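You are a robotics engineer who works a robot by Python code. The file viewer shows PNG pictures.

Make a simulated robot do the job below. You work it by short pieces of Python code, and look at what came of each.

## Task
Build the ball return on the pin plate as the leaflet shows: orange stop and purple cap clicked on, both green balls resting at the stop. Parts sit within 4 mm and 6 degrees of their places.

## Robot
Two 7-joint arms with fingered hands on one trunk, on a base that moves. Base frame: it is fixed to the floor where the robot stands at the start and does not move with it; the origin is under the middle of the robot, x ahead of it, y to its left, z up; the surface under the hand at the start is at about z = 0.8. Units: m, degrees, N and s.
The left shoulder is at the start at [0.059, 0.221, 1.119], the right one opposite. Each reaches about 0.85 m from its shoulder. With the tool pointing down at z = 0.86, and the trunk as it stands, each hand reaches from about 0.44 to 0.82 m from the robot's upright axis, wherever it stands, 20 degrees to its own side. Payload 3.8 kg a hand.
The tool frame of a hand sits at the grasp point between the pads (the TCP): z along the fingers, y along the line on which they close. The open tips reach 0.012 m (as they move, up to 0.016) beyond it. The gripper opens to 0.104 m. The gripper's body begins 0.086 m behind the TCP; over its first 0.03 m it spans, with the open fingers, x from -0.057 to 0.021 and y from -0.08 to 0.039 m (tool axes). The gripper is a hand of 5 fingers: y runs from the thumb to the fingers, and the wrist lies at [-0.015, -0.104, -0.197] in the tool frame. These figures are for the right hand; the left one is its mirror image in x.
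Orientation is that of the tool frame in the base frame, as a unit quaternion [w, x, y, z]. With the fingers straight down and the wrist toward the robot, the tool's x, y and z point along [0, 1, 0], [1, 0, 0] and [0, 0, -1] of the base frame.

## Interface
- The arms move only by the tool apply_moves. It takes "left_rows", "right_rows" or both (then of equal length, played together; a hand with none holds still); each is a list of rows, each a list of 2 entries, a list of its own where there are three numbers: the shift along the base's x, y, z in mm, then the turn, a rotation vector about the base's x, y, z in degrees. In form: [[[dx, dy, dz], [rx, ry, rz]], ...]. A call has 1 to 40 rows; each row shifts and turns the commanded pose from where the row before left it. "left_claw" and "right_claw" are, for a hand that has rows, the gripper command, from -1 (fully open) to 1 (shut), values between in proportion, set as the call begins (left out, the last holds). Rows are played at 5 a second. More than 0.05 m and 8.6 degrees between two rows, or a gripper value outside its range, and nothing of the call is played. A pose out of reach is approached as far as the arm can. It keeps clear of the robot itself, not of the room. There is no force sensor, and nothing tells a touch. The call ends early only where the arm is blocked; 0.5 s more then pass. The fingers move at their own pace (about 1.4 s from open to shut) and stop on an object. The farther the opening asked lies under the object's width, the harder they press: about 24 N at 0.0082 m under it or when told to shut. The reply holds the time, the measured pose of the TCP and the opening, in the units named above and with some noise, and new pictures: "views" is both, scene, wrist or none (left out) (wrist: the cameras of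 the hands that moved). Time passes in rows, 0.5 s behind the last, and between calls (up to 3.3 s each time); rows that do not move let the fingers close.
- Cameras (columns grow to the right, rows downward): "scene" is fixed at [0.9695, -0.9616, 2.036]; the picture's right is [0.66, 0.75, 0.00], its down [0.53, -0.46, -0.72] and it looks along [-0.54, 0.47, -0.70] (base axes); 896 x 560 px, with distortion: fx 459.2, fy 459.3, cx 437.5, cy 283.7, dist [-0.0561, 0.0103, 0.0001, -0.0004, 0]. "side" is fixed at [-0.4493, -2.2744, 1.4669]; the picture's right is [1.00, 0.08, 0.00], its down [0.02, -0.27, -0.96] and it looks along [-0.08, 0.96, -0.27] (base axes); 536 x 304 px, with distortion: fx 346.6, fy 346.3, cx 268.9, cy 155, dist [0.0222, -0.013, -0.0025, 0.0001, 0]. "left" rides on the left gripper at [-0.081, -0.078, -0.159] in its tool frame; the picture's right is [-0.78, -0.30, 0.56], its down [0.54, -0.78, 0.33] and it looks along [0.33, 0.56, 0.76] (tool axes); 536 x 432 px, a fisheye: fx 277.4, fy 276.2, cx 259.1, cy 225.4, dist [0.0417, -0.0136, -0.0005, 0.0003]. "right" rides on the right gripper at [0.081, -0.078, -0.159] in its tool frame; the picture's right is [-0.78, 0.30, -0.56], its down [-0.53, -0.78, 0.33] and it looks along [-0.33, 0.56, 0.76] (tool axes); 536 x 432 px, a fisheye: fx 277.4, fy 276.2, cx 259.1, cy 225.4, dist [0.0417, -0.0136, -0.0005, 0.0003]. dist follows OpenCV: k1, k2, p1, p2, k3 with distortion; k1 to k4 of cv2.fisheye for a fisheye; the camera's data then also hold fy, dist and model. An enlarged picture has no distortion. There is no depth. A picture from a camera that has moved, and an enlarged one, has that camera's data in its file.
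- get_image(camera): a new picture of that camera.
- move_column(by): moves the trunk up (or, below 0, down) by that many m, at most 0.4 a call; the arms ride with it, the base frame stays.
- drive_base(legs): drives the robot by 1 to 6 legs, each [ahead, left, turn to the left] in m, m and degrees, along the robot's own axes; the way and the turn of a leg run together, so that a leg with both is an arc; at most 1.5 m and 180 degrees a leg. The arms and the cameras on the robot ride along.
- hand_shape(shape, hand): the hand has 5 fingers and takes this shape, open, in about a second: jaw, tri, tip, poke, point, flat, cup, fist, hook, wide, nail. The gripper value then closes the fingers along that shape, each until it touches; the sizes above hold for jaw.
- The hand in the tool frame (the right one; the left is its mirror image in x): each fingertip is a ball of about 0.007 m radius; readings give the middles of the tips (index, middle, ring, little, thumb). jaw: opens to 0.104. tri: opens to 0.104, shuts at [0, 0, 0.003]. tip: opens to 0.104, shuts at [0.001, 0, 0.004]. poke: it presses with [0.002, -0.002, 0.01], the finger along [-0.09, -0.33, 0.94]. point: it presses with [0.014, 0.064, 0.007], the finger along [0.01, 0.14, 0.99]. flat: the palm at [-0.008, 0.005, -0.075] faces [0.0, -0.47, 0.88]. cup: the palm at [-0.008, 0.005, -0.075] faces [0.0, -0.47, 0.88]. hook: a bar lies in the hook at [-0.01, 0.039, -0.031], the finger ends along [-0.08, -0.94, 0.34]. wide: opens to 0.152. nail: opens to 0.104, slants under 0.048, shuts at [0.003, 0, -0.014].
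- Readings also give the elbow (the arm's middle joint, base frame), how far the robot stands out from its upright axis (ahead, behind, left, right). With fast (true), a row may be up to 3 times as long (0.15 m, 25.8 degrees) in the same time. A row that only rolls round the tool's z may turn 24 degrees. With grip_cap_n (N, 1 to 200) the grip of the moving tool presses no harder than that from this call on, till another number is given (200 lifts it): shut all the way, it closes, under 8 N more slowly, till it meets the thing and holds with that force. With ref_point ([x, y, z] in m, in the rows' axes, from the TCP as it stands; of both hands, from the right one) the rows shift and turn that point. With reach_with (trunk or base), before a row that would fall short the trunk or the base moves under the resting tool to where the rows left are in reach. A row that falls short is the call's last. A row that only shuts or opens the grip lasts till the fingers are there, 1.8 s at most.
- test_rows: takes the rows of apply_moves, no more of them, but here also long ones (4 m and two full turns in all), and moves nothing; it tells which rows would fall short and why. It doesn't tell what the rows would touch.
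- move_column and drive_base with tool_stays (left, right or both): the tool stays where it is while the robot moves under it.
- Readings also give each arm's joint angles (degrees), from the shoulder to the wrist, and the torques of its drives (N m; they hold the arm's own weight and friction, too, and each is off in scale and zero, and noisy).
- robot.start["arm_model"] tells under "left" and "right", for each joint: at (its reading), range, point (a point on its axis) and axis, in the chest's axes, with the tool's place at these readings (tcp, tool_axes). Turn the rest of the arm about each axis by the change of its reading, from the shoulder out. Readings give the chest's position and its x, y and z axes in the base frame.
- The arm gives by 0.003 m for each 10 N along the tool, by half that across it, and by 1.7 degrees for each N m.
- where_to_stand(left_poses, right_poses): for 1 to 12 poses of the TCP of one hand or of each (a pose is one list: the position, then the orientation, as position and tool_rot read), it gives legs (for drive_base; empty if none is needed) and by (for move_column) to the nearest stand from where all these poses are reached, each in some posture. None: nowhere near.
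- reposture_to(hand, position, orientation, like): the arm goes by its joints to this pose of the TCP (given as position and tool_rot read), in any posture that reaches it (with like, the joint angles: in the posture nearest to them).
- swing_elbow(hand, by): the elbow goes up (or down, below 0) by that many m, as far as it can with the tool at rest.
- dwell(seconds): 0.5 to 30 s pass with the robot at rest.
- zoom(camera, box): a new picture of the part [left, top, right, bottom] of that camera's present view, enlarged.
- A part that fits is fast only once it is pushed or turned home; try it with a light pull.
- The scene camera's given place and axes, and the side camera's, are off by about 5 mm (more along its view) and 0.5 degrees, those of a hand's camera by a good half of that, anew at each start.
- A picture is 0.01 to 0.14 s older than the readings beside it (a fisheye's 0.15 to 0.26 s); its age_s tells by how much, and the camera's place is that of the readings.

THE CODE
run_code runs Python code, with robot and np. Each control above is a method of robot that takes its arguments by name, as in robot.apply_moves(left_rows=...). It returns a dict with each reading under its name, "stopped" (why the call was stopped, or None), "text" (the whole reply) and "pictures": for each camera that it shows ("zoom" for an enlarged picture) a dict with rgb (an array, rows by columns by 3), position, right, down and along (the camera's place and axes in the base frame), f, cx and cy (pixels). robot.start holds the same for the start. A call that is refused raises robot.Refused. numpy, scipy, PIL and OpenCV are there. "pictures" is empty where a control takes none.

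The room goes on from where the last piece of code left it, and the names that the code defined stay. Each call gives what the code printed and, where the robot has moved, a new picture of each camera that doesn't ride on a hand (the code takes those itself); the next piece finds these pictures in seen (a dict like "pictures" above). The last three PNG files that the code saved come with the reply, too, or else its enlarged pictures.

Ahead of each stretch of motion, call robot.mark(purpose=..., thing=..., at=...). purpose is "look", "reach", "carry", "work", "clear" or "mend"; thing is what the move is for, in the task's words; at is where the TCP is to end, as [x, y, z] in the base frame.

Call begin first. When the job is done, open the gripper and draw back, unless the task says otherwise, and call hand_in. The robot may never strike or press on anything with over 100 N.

Request:
begin()

```text
The code runs in /workdir/runs/start0.
t: 0.0
left_position: [0.358, 0.3886, 1.0616]
left_tool_rot: [-0.001, 0.707, 0.708, 0.0]
left_grip_width: 0.1036
left_shape: jaw
left_fingertips: [[-0.0056, 0.0574, 0.0031], [0.0109, 0.059, 0.0042], [0.0278, 0.0589, -0.0003], [0.0434, 0.057, -0.0189], [0.0001, -0.0588, 0.0025]]
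left_joint angles: [10.1, 59.7, 47.4, 133.6, 76.4, -110.7, 20.4]
left_joint torques: [5.55, 9.36, 4.93, 0.95, -0.24, 0.78, -0.04]
left_elbow: [0.0785, 0.4836, 0.9921]
right_position: [0.4795, 0.0202, 1.1524]
right_tool_rot: [0.0, 0.707, 0.707, 0.0]
right_grip_width: 0.1037
right_shape: jaw
right_fingertips: [[0.0063, 0.0581, 0.0026], [-0.0114, 0.0584, 0.0043], [-0.028, 0.0586, 0.0009], [-0.0427, 0.0568, -0.0189], [0.0004, -0.059, 0.0023]]
right_joint angles: [110.9, 16.6, -62.6, 98.3, -113.5, 111.1, -108.8]
right_joint torques: [14.39, -0.18, 9.47, -1.78, -0.83, -0.19, -0.06]
right_elbow: [0.3399, -0.2789, 1.1865]
trunk travel left (down, up): [-0.2, 0.256]
robot x, y, heading: [-0.0019, 0.0015, -0.1]
stands out: [0.556, 0.316, 0.557, 0.348]
chest position: [0.0196, 0.0, 1.1267]
chest axes: [[0.9851, 0.0, -0.1721], [0.0, 1.0, -0.0001], [0.1721, 0.0001, 0.9851]]
at 0 s; pictures: scene, side
```

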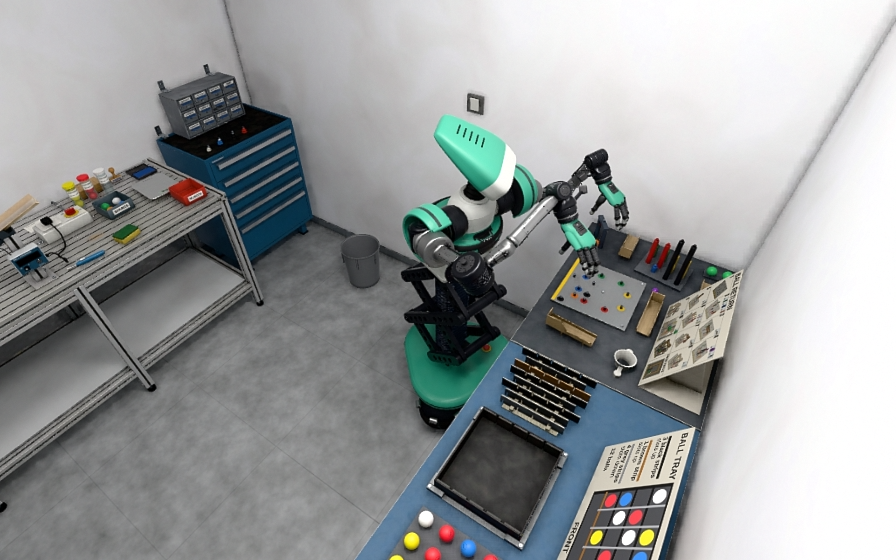

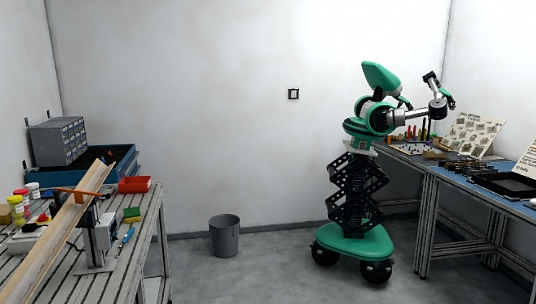

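```python
from PIL import Image
import os
def sv(p,name):
    Image.fromarray(np.asarray(p['rgb']).astype('uint8')).save(name)
r=robot.zoom(camera='scene',box=[630,260,760,410]); 
print(r['text']); print({k:(v if k!='rgb' else v.shape) for k,v in r['pictures']['zoom'].items()})
sv(r['pictures']['zoom'],'leaf.png')
r=robot.zoom(camera='scene',box=[535,215,745,385]); sv(r['pictures']['zoom'],'table.png')
r=robot.zoom(camera='side',box=[425,95,515,170]); sv(r['pictures']['zoom'],'leaf2.png')
print(robot.start.keys()); print(robot.start['arm_model'])
```

```text
3.64 times; it has an f, cx and cy of its own
{'position': array([ 0.9695, -0.9616,  2.036 ]), 'right': array([0.6576, 0.7533, 0.    ]), 'down': array([ 0.5259, -0.4591, -0.716 ]), 'along': array([-0.5394,  0.4709, -0.6981]), 'f': 1673.1, 'cx': -512.8, 'cy': 88.6, 'age_s': 0.097, 'rgb': (563, 896, 3)}
dict_keys(['stopped', 'text', 't', 'left_position', 'left_tool_rot', 'left_grip_width', 'left_shape', 'left_fingertips', 'left_joint angles', 'left_joint torques', 'left_elbow', 'right_position', 'right_tool_rot', 'right_grip_width', 'right_shape', 'right_fingertips', 'right_joint angles', 'right_joint torques', 'right_elbow', 'trunk travel left (down, up)', 'robot x, y, heading', 'stands out', 'chest position', 'chest axes', 'pictures', 'arm_model'])
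{'left': {'at': [10.1, 59.71, 47.43, 133.59, 76.41, -110.71, 20.43], 'range': [[-66.0, 170.0], [-23.0, 147.0], [-147.0, 147.0], [2.0, 144.0], [-164.0, 164.0], [-115.0, 115.0], [-172.0, 172.0]], 'point': [[0.0397, 0.152, 0.0002], [0.0397, 0.221, 0.0002], [0.0475, 0.2966, -0.0432], [0.082, 0.4841, -0.1227], [0.1309, 0.476, -0.0256], [0.2068, 0.4032, 0.1711], [0.247, 0.4031, 0.1335]], 'axis': [[0.0, -1.0, -0.0001], [0.9844, 0.0, 0.1757], [-0.0886, -0.8635, 0.4964], [0.8276, -0.3411, -0.4457], [-0.3404, 0.3264, -0.8818], [-0.2393, -0.937, -0.2544], [-0.7302, 0.0009, 0.6833]], 'slides': [False, False, False, False, False, False, False], 'tcp': [0.3436, 0.388, -0.0053], 'tool_axes': [[0.0008, 1.0, -0.0005], [0.9851, -0.0007, 0.1719], [0.1719, -0.0006, -0.9851]]}, 'right': {'at': [110.9, 16.64, -62.6, 98.29, -113.47, 111.07, -108.85], 'range': [[-66.0, 170.0], [-23.0, 147.0], [-147.0, 147.0], [2.0, 144.0], [-164.0, 164.0], [-115.0, 115.0], [-172.0, 172.0]], 'point': [[0.0397, -0.1522, 0.0002], [0.0397, -0.2212, 0.0002], [0.1181, -0.2463, 0.0302], [0.3032, -0.2797, 0.1155], [0.3238, -0.1918, 0.1766], [0.3112, 0.0052, 0.2805], [0.3513, 0.0052, 0.2429]], 'axis': [[0.0, -1.0, -0.0001], [0.3569, 0.0001, -0.9341], [0.895, -0.2864, 0.342], [-0.44, -0.441, 0.7823], [-0.0566, 0.883, 0.466], [-0.6468, 0.3231, -0.6908], [0.73, 0.0002, -0.6834]], 'slides': [False, False, False, False, False, False, False], 'tcp': [0.4479, 0.0202, 0.1041], 'tool_axes': [[-0.0002, 1.0, 0.0002], [0.9851, 0.0001, 0.1717], [0.1717, 0.0002, -0.9851]]}}
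at 0 s; pictures: leaf.png, table.png, leaf2.png
```

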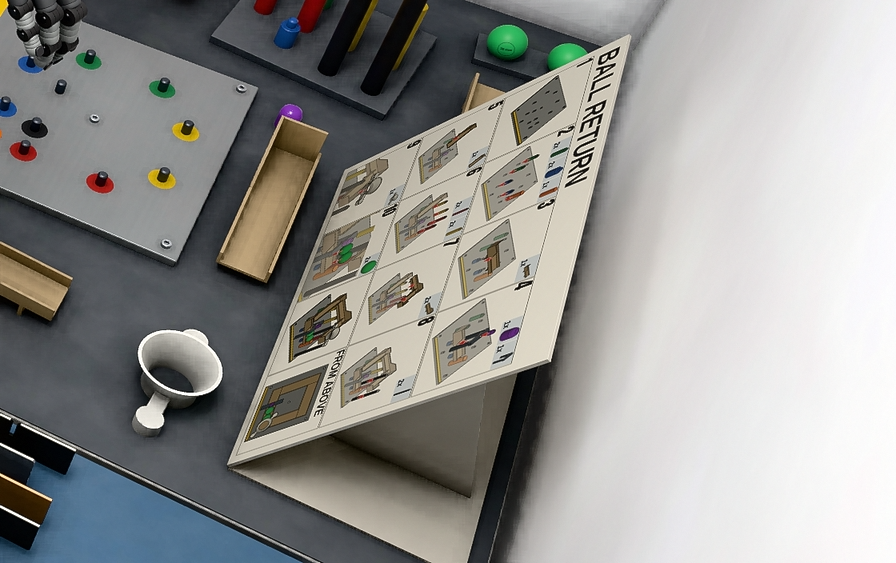

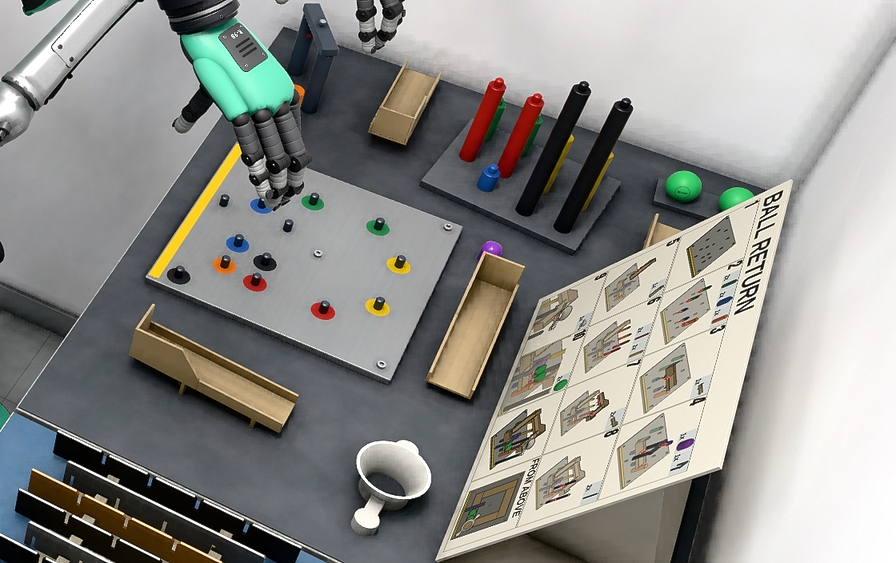

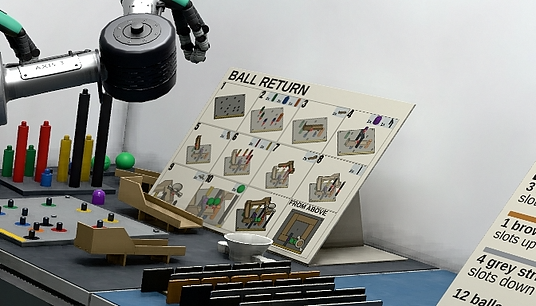

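```python
for c in ['left','right']:
    r=robot.get_image(camera=c); p=r['pictures'][c]; sv(p,c+'.png'); print({k:(v if k!='rgb' else v.shape) for k,v in p.items()})
```

```text
{'position': array([0.2802, 0.307 , 1.2205]), 'right': array([-0.2965, -0.7767, -0.5557]), 'down': array([-0.7765,  0.5348, -0.3331]), 'along': array([ 0.556 ,  0.3328, -0.7617]), 'f': 277.4, 'cx': 259.1, 'cy': 225.4, 'fy': 276.2, 'dist': array([ 0.0417, -0.0136, -0.0005,  0.0003]), 'model': 'fisheye', 'age_s': 0.234, 'rgb': (432, 536, 3)}
{'position': array([0.4016, 0.1018, 1.309 ]), 'right': array([ 0.2961, -0.7765,  0.5563]), 'down': array([-0.777 , -0.5346, -0.3325]), 'along': array([ 0.5555, -0.3338, -0.7616]), 'f': 277.4, 'cx': 259.1, 'cy': 225.4, 'fy': 276.2, 'dist': array([ 0.0417, -0.0136, -0.0005,  0.0003]), 'model': 'fisheye', 'age_s': 0.179, 'rgb': (432, 536, 3)}
at 0 s; pictures: left.png, right.png
```

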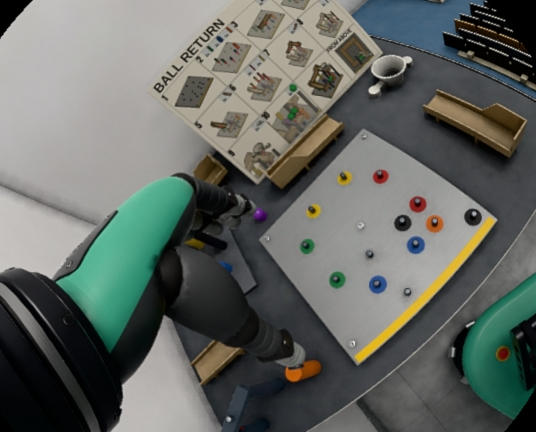

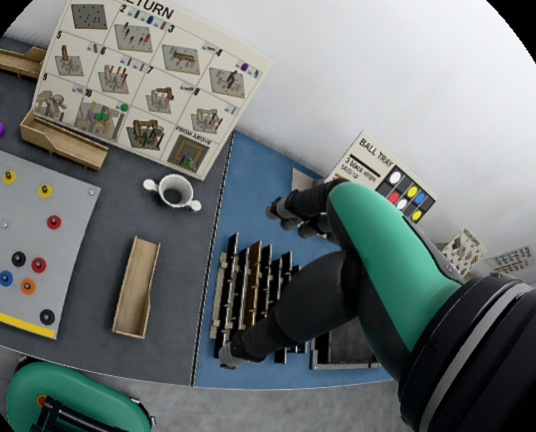

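```python
def z(cam,box,name):
    r=robot.zoom(camera=cam,box=box); p=r['pictures']['zoom']; sv(p,name); print(name,r['text'],p['rgb'].shape); return p
z('right',[30,0,150,97],'a.png')
z('right',[140,10,260,107],'b.png')
z('right',[20,75,140,172],'c.png')
```

```text
a.png 1.14 times; it has an f, cx and cy of its own (536, 536, 3)
b.png 3.31 times; it has an f, cx and cy of its own (536, 536, 3)
c.png 2.32 times; it has an f, cx and cy of its own (536, 536, 3)
at 0 s; pictures: a.png, b.png, c.png
```

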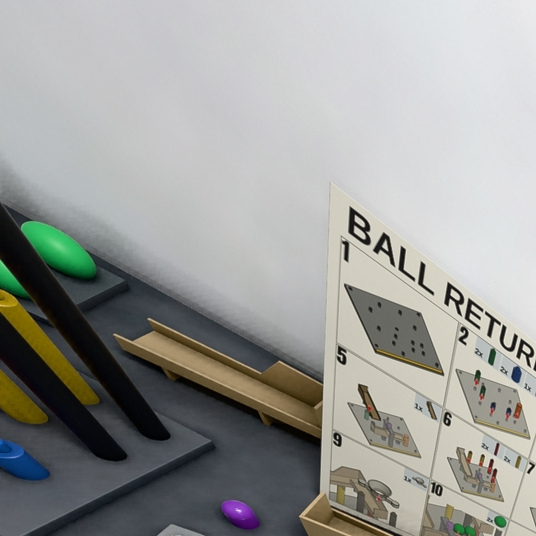

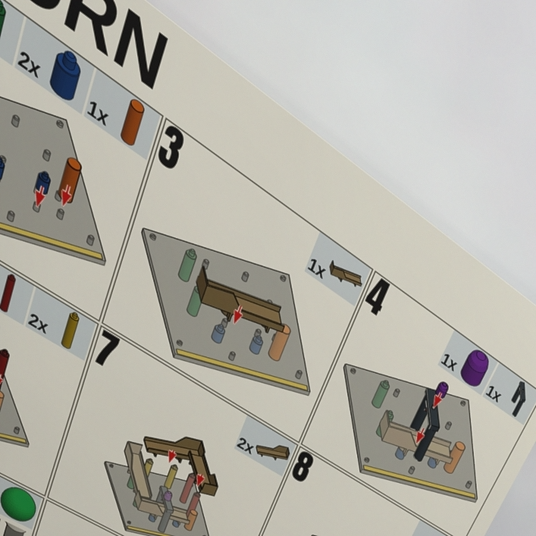

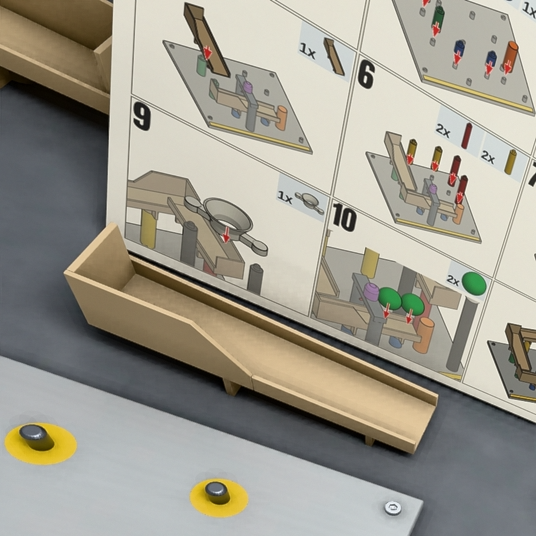

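```python
import cv2
def ray(p,u,v):
    x=(u-p['cx'])/p['f']; y=(v-p['cy'])/p.get('fy',p['f'])
    if p.get('model')=='fisheye':
        K=np.array([[p['f'],0,p['cx']],[0,p['fy'],p['cy']],[0,0,1.]])
        x,y=cv2.fisheye.undistortPoints(np.array([[[u,v]]],float),K,np.array(p['dist'],float))[0,0]
    elif p.get('dist') is not None:
        K=np.array([[p['f'],0,p['cx']],[0,p.get('fy',p['f']),p['cy']],[0,0,1.]])
        x,y=cv2.undistortPoints(np.array([[[u,v]]],float),K,np.array(p['dist'],float))[0,0]
    d=x*np.array(p['right'])+y*np.array(p['down'])+np.array(p['along'])
    return np.array(p['position'],float),d/np.linalg.norm(d)
def proj(p,X):
    X=np.atleast_2d(np.array(X,float))
    R=np.array([p['right'],p['down'],p['along']]); c=(X-p['position'])@R.T
    K=np.array([[p['f'],0,p['cx']],[0,p.get('fy',p['f']),p['cy']],[0,0,1.]])
    if p.get('model')=='fisheye':
        uv=cv2.fisheye.projectPoints(c[None],np.zeros(3),np.zeros(3),K,np.array(p['dist'],float))[0][0]
    elif p.get('dist') is not None:
        uv=cv2.projectPoints(c,np.zeros(3),np.zeros(3),K,np.array(p['dist'],float))[0][:,0]
    else:
        uv=c[:,:2]/c[:,2:]*p['f']+[p['cx'],p['cy']]
    return uv
def tri(*obs):
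    A=np.zeros((3,3));b=np.zeros(3);rs=[]
    for p,u,v in obs:
        o,d=ray(p,u,v); M=np.eye(3)-np.outer(d,d); A+=M;b+=M@o; rs.append((o,M))
    X=np.linalg.solve(A,b)
    return X,[round(float(np.linalg.norm(M@(X-o)))*1000,1) for o,M in rs]
def onz(p,u,v,zz):
    o,d=ray(p,u,v); return o+d*(zz-o[2])/d[2]
np.set_printoptions(precision=4,suppress=True,linewidth=160)
PL=robot.get_image(camera='left')['pictures']['left'];PR=robot.get_image(camera='right')['pictures']['right'];PS=robot.get_image(camera='scene')['pictures']['scene']; PD=robot.get_image(camera='side')['pictures']['side']
print({k:v for k,v in PS.items() if k!='rgb'})
# leaflet corners
print(tri((PS,744,269),(PL,149,92)))
print(tri((PS,722.5,359),(PR,273,62)))
print(tri((PS,638.5,386),(PR,202,180),(PL,384,54)))
print('plate',tri((PS,550,297),(PR,55,338),(PL,496,219)),tri((PS,624,331),(PR,101,188),(PL,364,129)),tri((PS,646,282),(PL,259,240)))
```

```text
{'position': array([ 0.9695, -0.9616,  2.036 ]), 'right': array([0.6576, 0.7533, 0.    ]), 'down': array([ 0.5259, -0.4591, -0.716 ]), 'along': array([-0.5394,  0.4709, -0.6981]), 'f': 459.2, 'cx': 437.5, 'cy': 283.7, 'fy': 459.3, 'dist': array([-0.0561,  0.0103,  0.0001, -0.0004,  0.    ]), 'model': 'radial', 'age_s': 0.097}
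(array([0.8151, 0.4924, 1.0601]), [2.8, 2.8])
(array([0.9307, 0.0877, 1.0571]), [4.0, 4.0])
(array([0.7857, 0.0498, 0.8   ]), [2.7, 2.4, 0.6])
plate (array([0.3542, 0.1413, 0.8055]), [5.7, 3.1, 2.6]) (array([0.6297, 0.2139, 0.8025]), [6.1, 3.0, 3.2]) (array([0.5483, 0.4932, 0.8072]), [5.9, 5.9])
at 0 s; pictures: none, as the robot has not moved
```

```python
TL=np.array([0.8151,0.4924,1.0601]);TR=np.array([0.9307,0.0877,1.0571]);BR=np.array([0.7857,0.0498,0.80])
eu=TR-TL; ev=BR-TR
P0={'left':PL,'right':PR,'scene':PS,'side':PD}
def zoom_pts(cam,pts,pad=1,cur=None):
    p=cur or P0[cam]
    uv=proj(p,pts); lo=uv.min(0)-pad; hi=uv.max(0)+pad
    H,W=p['rgb'].shape[:2]
    box=[int(max(0,lo[0])),int(max(0,lo[1])),int(min(W,hi[0]+1)),int(min(H,hi[1]+1))]
    r=robot.zoom(camera=cam,box=box); return r['pictures']['zoom']
def rect(cam,u0,u1,v0,v1,W=900):
    pts=[TL+eu*u+ev*v for u in(u0,u1) for v in (v0,v1)]
    p=zoom_pts(cam,pts)
    H=int(W*(v1-v0)*0.297/((u1-u0)*0.42))
    src=proj(p,pts).astype('float32'); dst=np.array([[0,0],[0,H],[W,0],[W,H]],'float32')
    M=cv2.getPerspectiveTransform(src,dst)
    print(cam,p['f'],src.round().tolist())
    return cv2.warpPerspective(np.asarray(p['rgb']).astype('uint8'),M,(W,H),flags=cv2.INTER_CUBIC)
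Image.fromarray(rect('left',0,1,0,1,1200)).save('a.png')
Image.fromarray(rect('right',0,1,0,1,1200)).save('b.png')
Image.fromarray(rect('scene',0,1,0,1,1200)).save('c.png')
```

```text
left 458.9 [[42.0, 308.0], [247.0, 492.0], [321.0, -72.0], [498.0, 212.0]]
right 241.8 [[251.0, 144.0], [242.0, 385.0], [532.0, 361.0], [468.0, 479.0]]
scene 2097.6 [[698.0, 6.0], [340.0, 172.0], [599.0, 426.0], [195.0, 551.0]]
at 0 s; pictures: a.png, b.png, c.png
```

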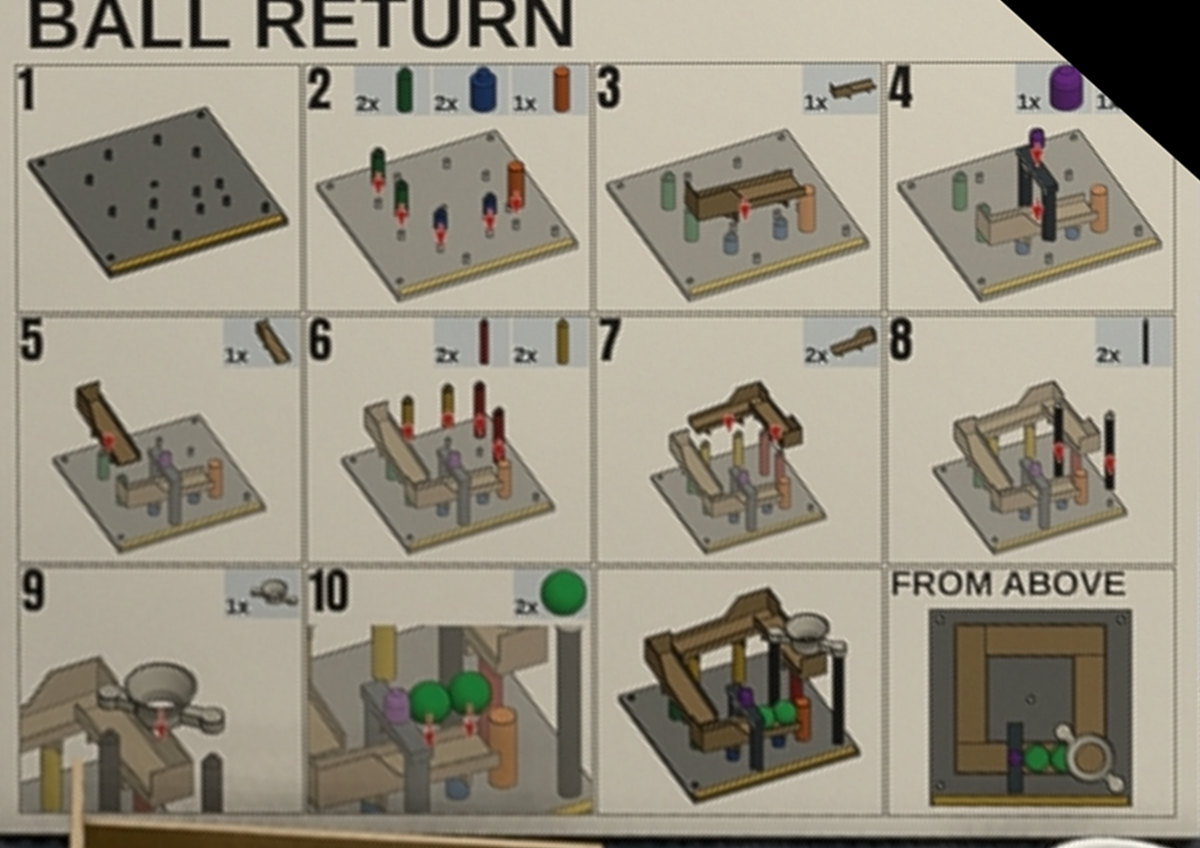

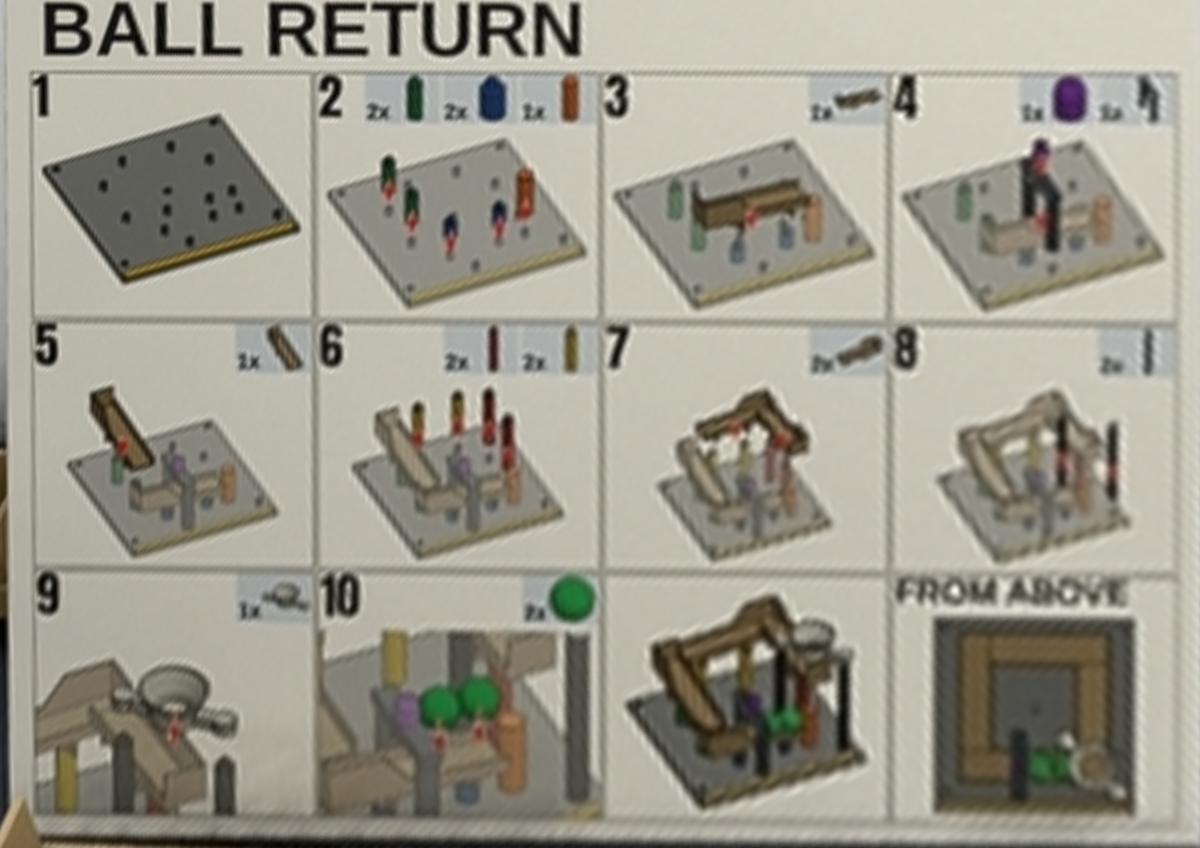

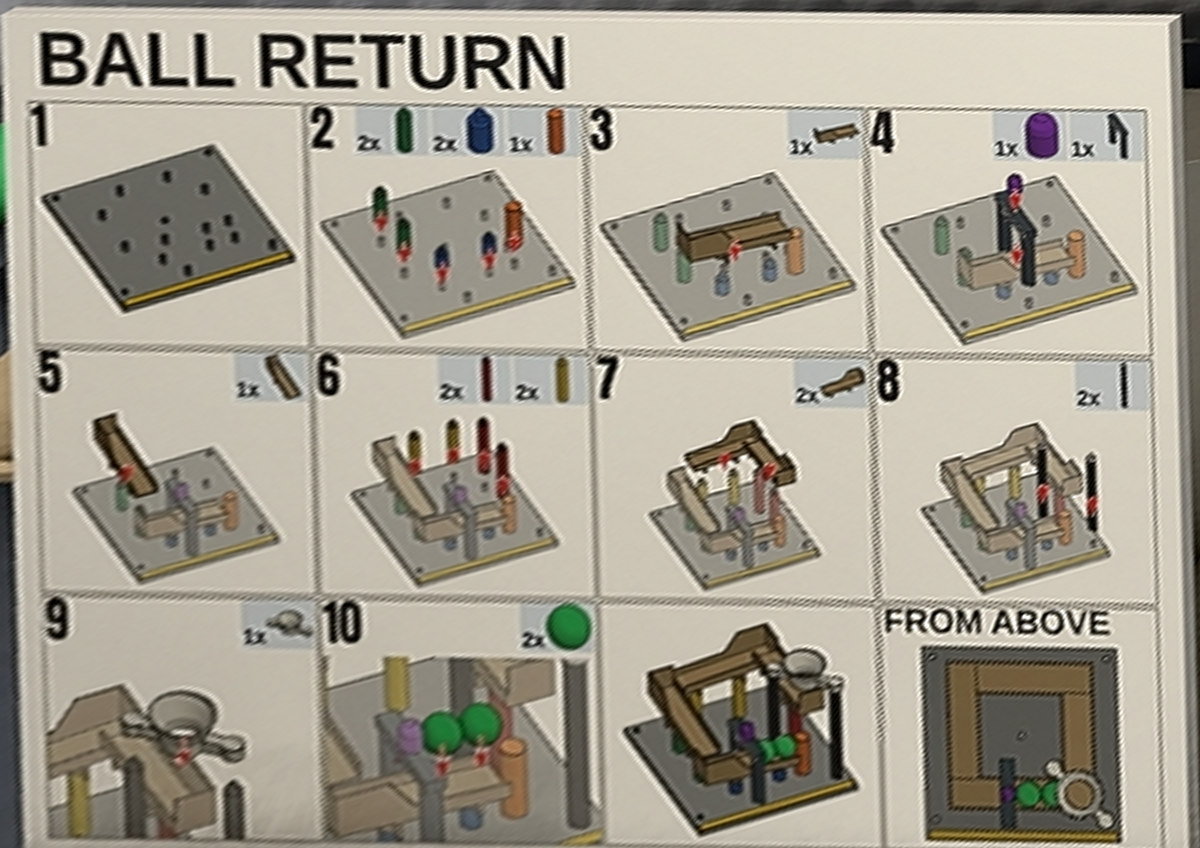

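```python
def panel(cam,i,j,W=600):
    u0=0.012+0.2415*j; v0=0.072+0.296*i
    return rect(cam,u0-0.005,u0+0.25,v0-0.005,v0+0.305,W)
for k,i in enumerate(range(3)):
    ims=[panel('left' if not(i==0 and j==3) else 'right',i,j,700) for j in range(4)]
    Image.fromarray(np.vstack([np.hstack(ims[:2]),np.hstack(ims[2:])])).save('abc'[k]+'.png')
```

```text
left 1467.6 [[73.0, 313.0], [297.0, 516.0], [275.0, 42.0], [495.0, 269.0]]
left 1394.2 [[79.0, 312.0], [288.0, 526.0], [285.0, 35.0], [489.0, 275.0]]
left 1602.4 [[28.0, 250.0], [261.0, 524.0], [282.0, -91.0], [507.0, 216.0]]
right 1568.0 [[194.0, 31.0], [59.0, 348.0], [501.0, 257.0], [356.0, 527.0]]
left 1697.7 [[53.0, 314.0], [284.0, 523.0], [281.0, 28.0], [506.0, 260.0]]
left 1595.8 [[51.0, 307.0], [263.0, 524.0], [280.0, 19.0], [485.0, 261.0]]
left 1404.3 [[60.0, 309.0], [240.0, 521.0], [275.0, 38.0], [449.0, 275.0]]
left 1437.0 [[54.0, 265.0], [232.0, 506.0], [292.0, -32.0], [460.0, 236.0]]
left 1914.4 [[29.0, 316.0], [263.0, 526.0], [280.0, 19.0], [507.0, 252.0]]
left 1740.7 [[39.0, 311.0], [246.0, 522.0], [282.0, 23.0], [481.0, 258.0]]
left 1543.2 [[57.0, 309.0], [234.0, 516.0], [286.0, 37.0], [455.0, 267.0]]
left 1336.9 [[74.0, 309.0], [220.0, 508.0], [286.0, 58.0], [425.0, 278.0]]
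at 0 s; pictures: a.png, b.png, c.png
```

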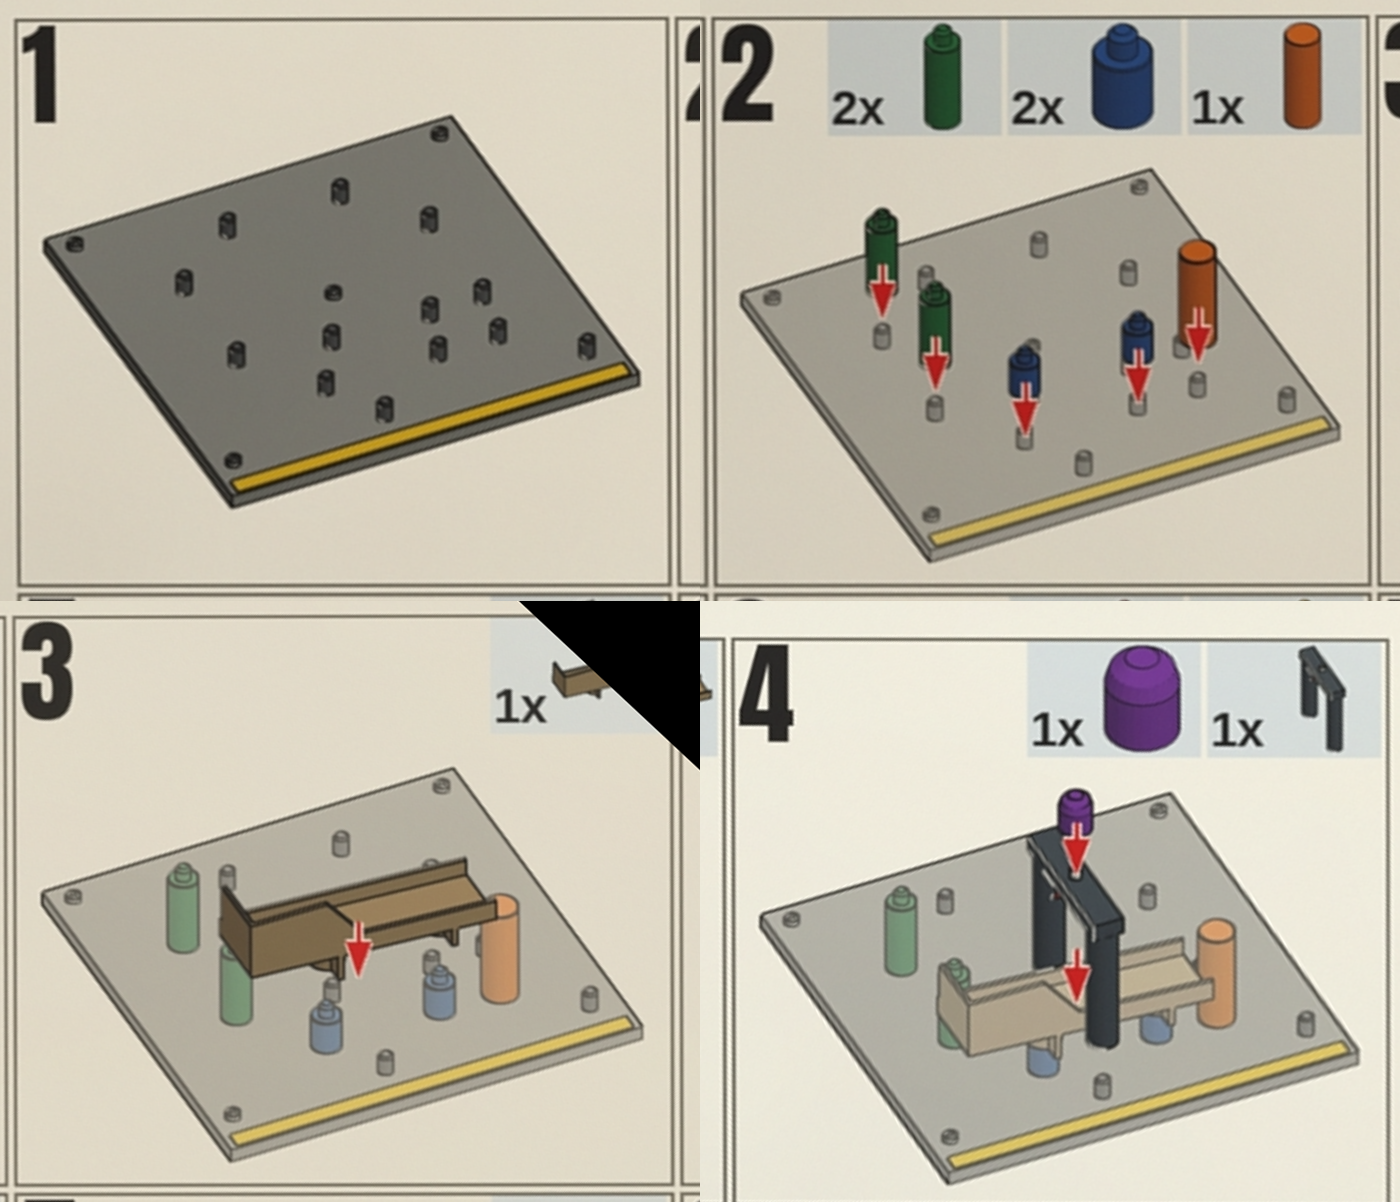

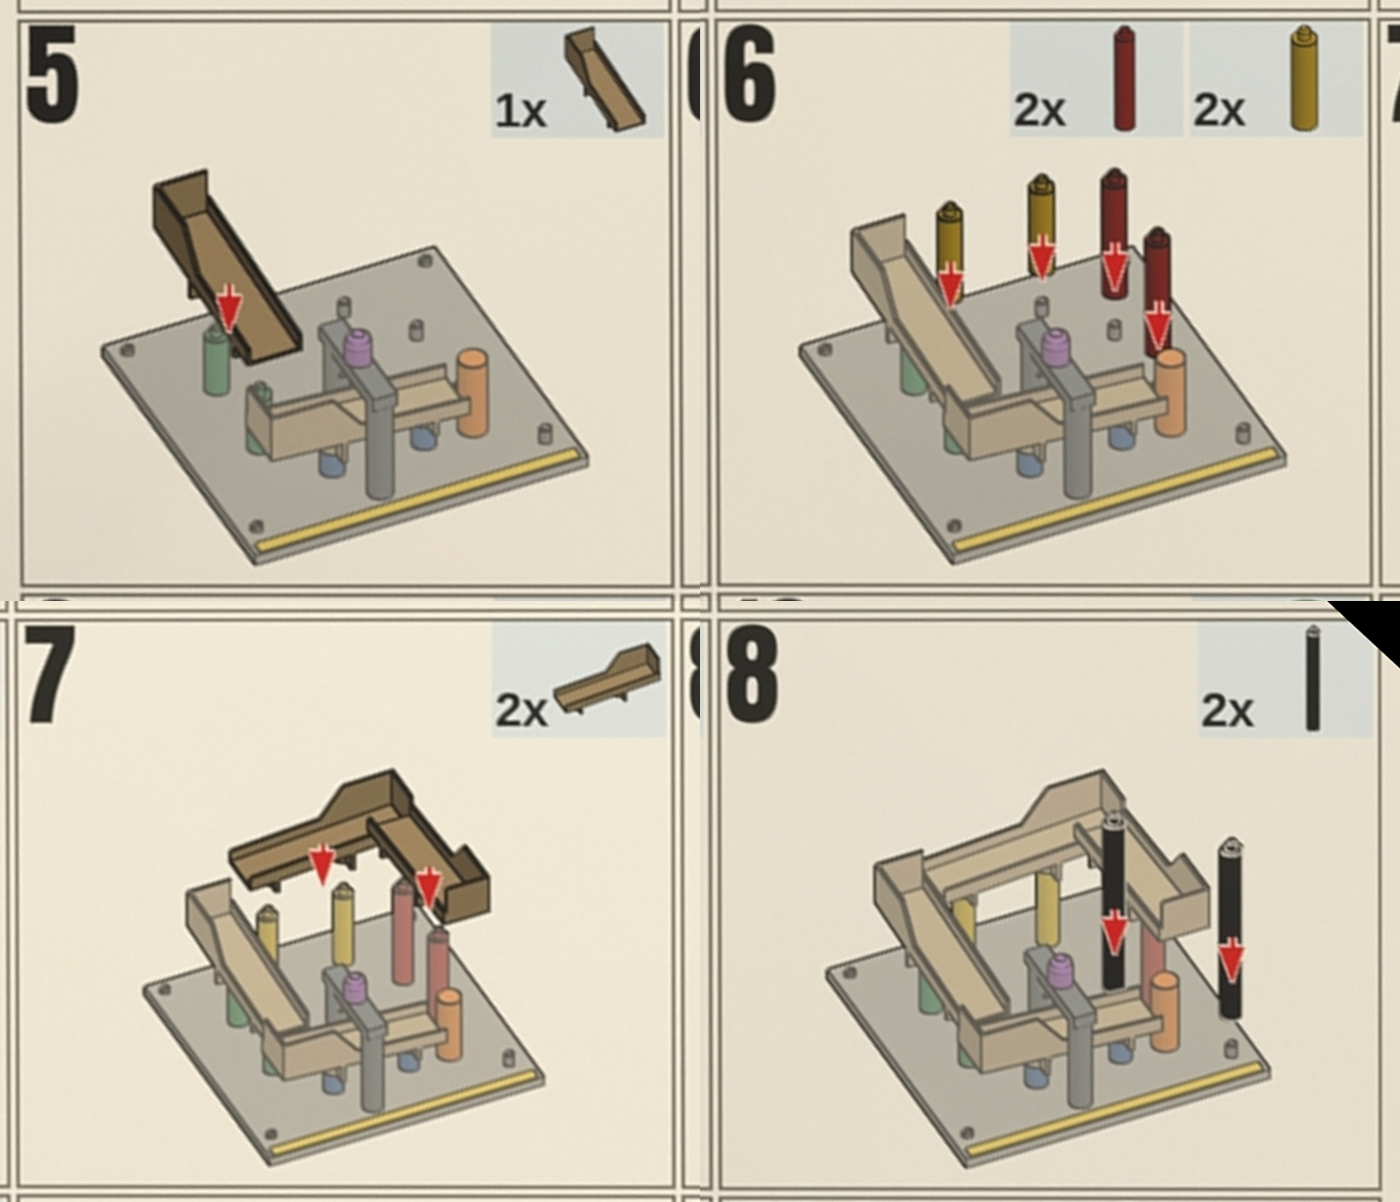

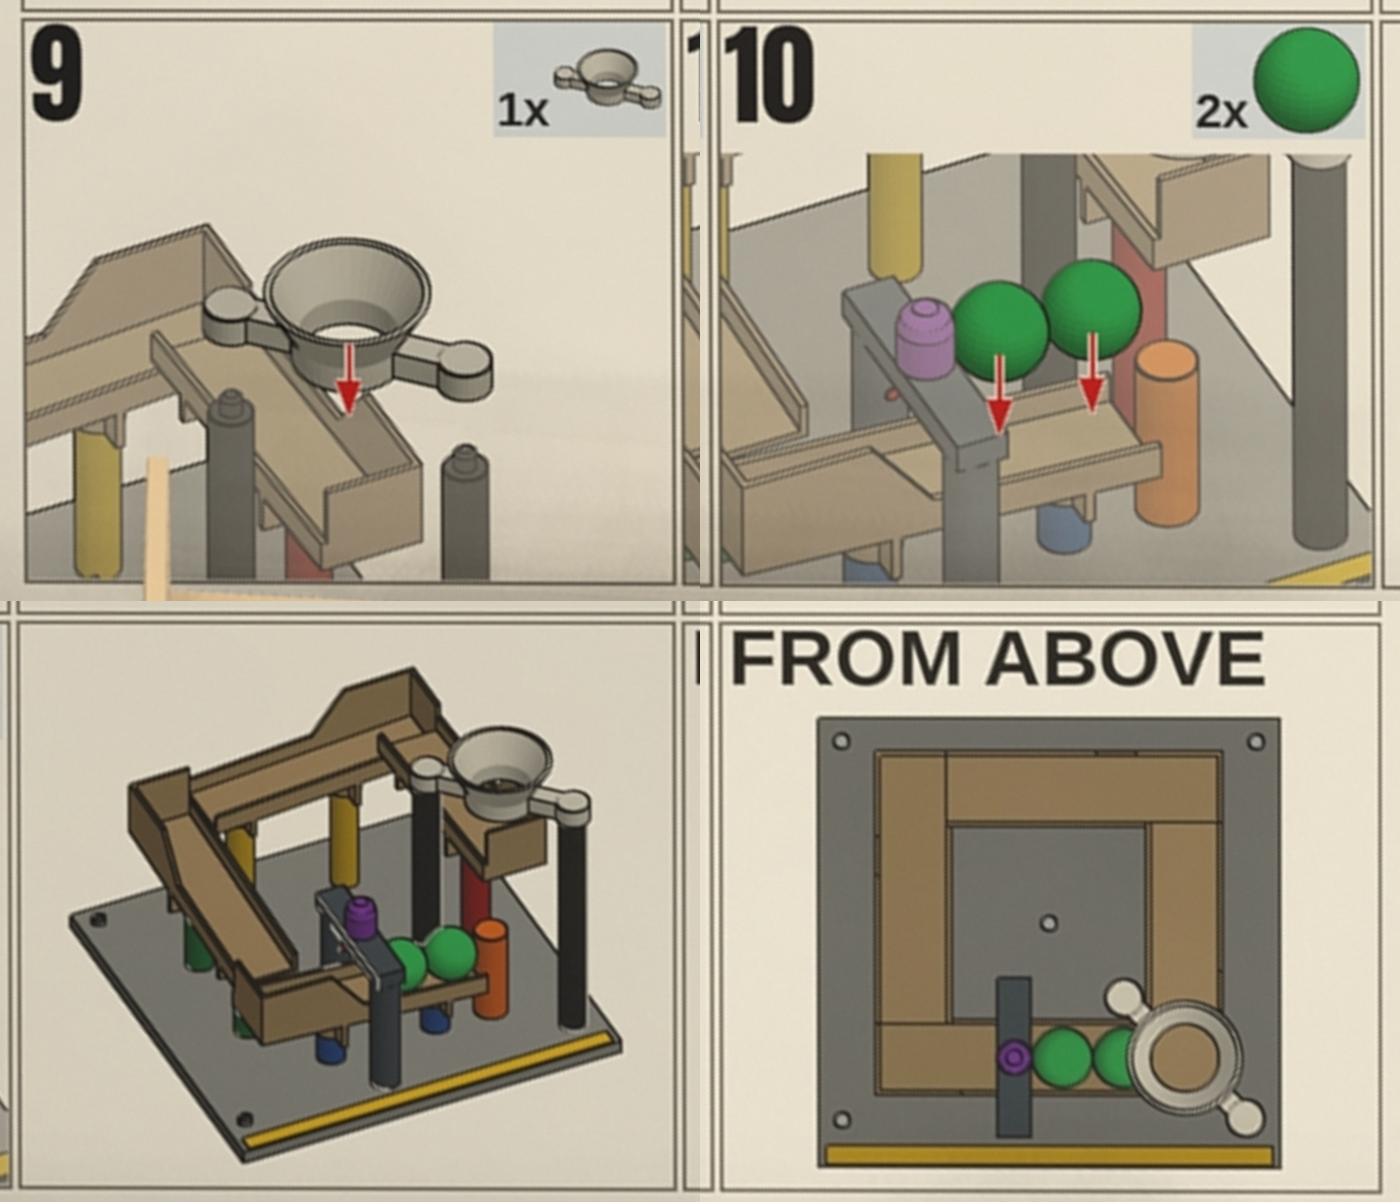

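```python
z('scene',[625,225,715,295],'a.png')
z('scene',[575,210,665,280],'b.png')
z('side',[370,115,460,175],'c.png');
```

```text
a.png 7.89 times; it has an f, cx and cy of its own (563, 896, 3)
b.png 7.92 times; it has an f, cx and cy of its own (563, 896, 3)
c.png 5.10 times; it has an f, cx and cy of its own (306, 536, 3)
at 0 s; pictures: a.png, b.png, c.png
```

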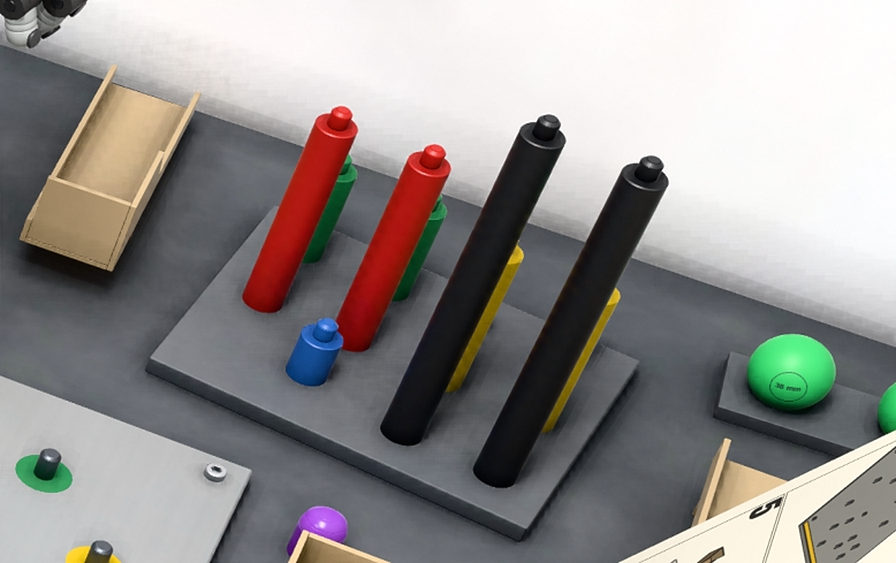

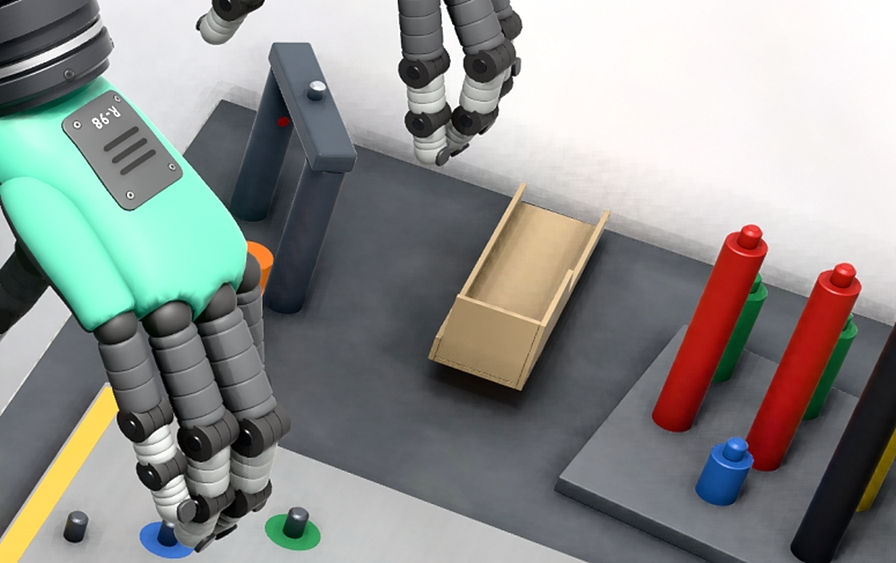

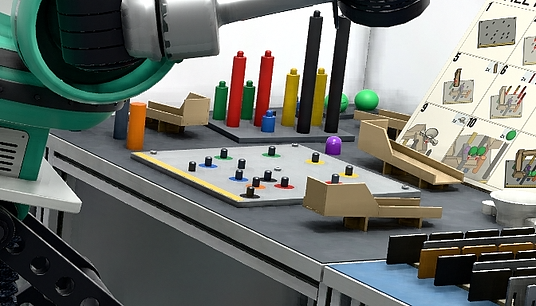

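```python
z('left',[180,320,340,432],'a.png')
z('left',[170,150,290,300],'b.png')
z('left',[260,120,500,360],'c.png');
```

```text
a.png 2.68 times; it has an f, cx and cy of its own (536, 536, 3)
b.png 3.37 times; it has an f, cx and cy of its own (536, 536, 3)
c.png 1.52 times; it has an f, cx and cy of its own (536, 536, 3)
at 0 s; pictures: a.png, b.png, c.png
```

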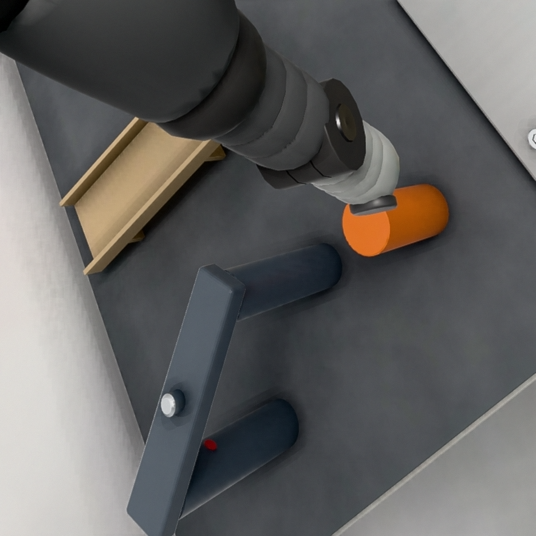

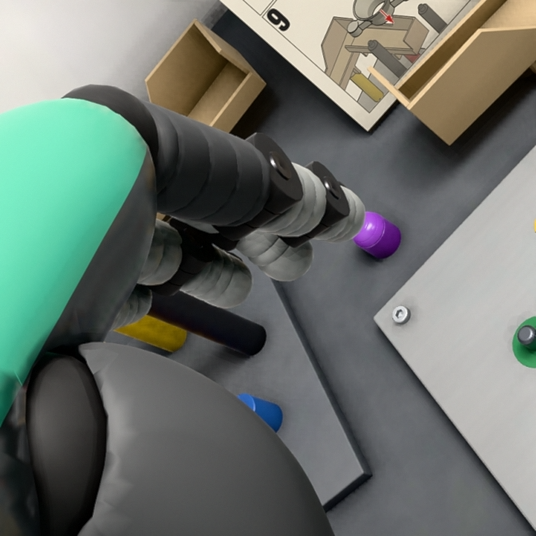

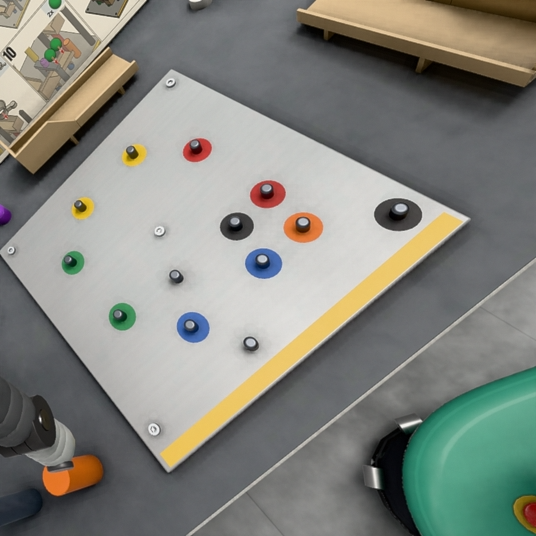

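```python
p=z('side',[400,112,440,145],'a.png'); Image.fromarray(p['rgb']).resize((1072,612),Image.LANCZOS).save('a.png')
z('right',[0,40,70,140],'b.png')
z('right',[0,0,120,200],'c.png');
```

```text
a.png 9.28 times; it has an f, cx and cy of its own (306, 536, 3)
b.png 2.31 times; it has an f, cx and cy of its own (536, 536, 3)
c.png 0.95 times; it has an f, cx and cy of its own (536, 536, 3)
at 0 s; pictures: a.png, b.png, c.png
```

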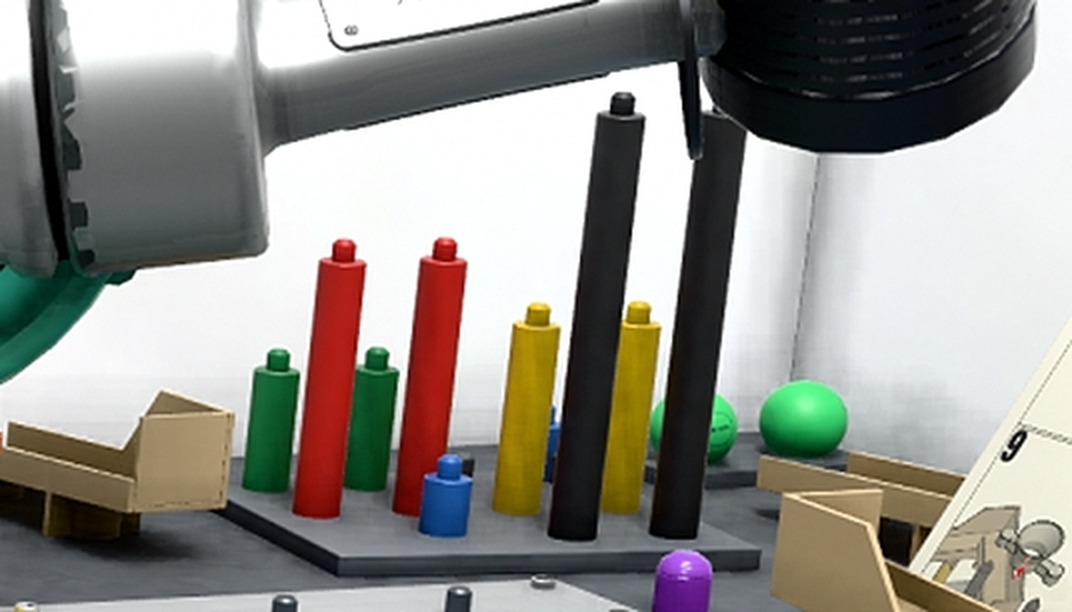

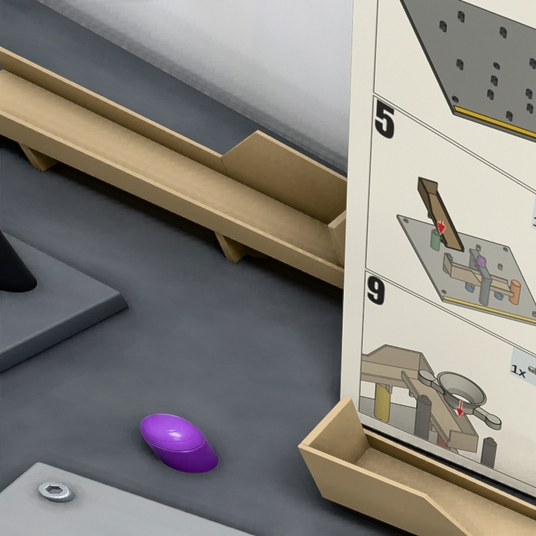

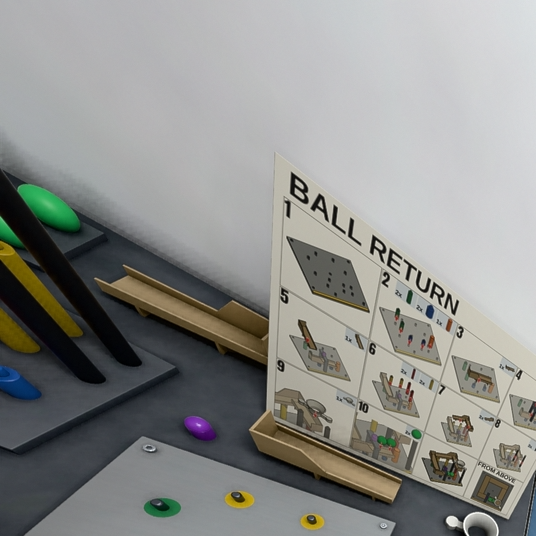

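```python
import pickle
def u8(p): return np.ascontiguousarray(np.asarray(p['rgb']).astype('uint8'))
# rough disc places from the left camera
px={'y1':(345,178),'y2':(314,212),'r1':(381,177),'r2':(418,204),'k1':(403,223),'o':(434,224),'b1':(416,245),'b2':(378,284),'g1':(307,246),'g2':(337,280),'k2':(473,217),'p1':(369,255),'p2':(407,292),'sc':(360,226),'sfl':(268,239),'sfr':(364,135),'snl':(353,343)}
D0={k:onz(PL,*v,0.807) for k,v in px.items()}
for k,v in D0.items(): print(k,v)
def ortho(p,x0,x1,y0,y1,zz,res=0.0005):
    xs=np.arange(x1,x0,-res); ys=np.arange(y1,y0,-res)
    X,Y=np.meshgrid(xs,ys,indexing='ij')
    uv=proj(p,np.c_[X.ravel(),Y.ravel(),np.full(X.size,zz)]).reshape(X.shape+(2,)).astype('float32')
    return cv2.remap(u8(p),uv[...,0],uv[...,1],cv2.INTER_CUBIC)
ZS=robot.zoom(camera='scene',box=[535,190,760,390])['pictures']['zoom']
im=ortho(ZS,0.1,1.05,-0.15,0.9,0.80,0.001)
for x in np.arange(0.1,1.05,0.1):
    r_=int((1.05-x)/0.001); cv2.line(im,(0,r_),(im.shape[1],r_),(255,0,0),1); cv2.putText(im,'%.1f'%x,(0,r_-2),0,0.5,(255,0,0))
for y in np.arange(-0.1,0.9,0.1):
    c_=int((0.9-y)/0.001); cv2.line(im,(c_,0),(c_,im.shape[0]),(255,0,0),1); cv2.putText(im,'%.1f'%y,(c_+2,12),0,0.5,(255,0,0))
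Image.fromarray(im).save('a.png')
```

```text
y1 [0.5614 0.3013 0.807 ]
y2 [0.5383 0.3798 0.807 ]
r1 [0.5222 0.2497 0.807 ]
r2 [0.4454 0.2279 0.807 ]
k1 [0.433  0.2644 0.807 ]
o [0.4045 0.226  0.807 ]
b1 [0.3927 0.2663 0.807 ]
b2 [0.3721 0.3438 0.807 ]
g1 [0.4888 0.4182 0.807 ]
g2 [0.4098 0.3972 0.807 ]
k2 [0.3792 0.1706 0.807 ]
p1 [0.4185 0.3348 0.807 ]
p2 [0.3401 0.3122 0.807 ]
sc [0.4681 0.324  0.807 ]
sfl [0.5442 0.4806 0.807 ]
sfr [0.617  0.2245 0.807 ]
snl [0.3108 0.4153 0.807 ]
at 0 s; pictures: a.png
```

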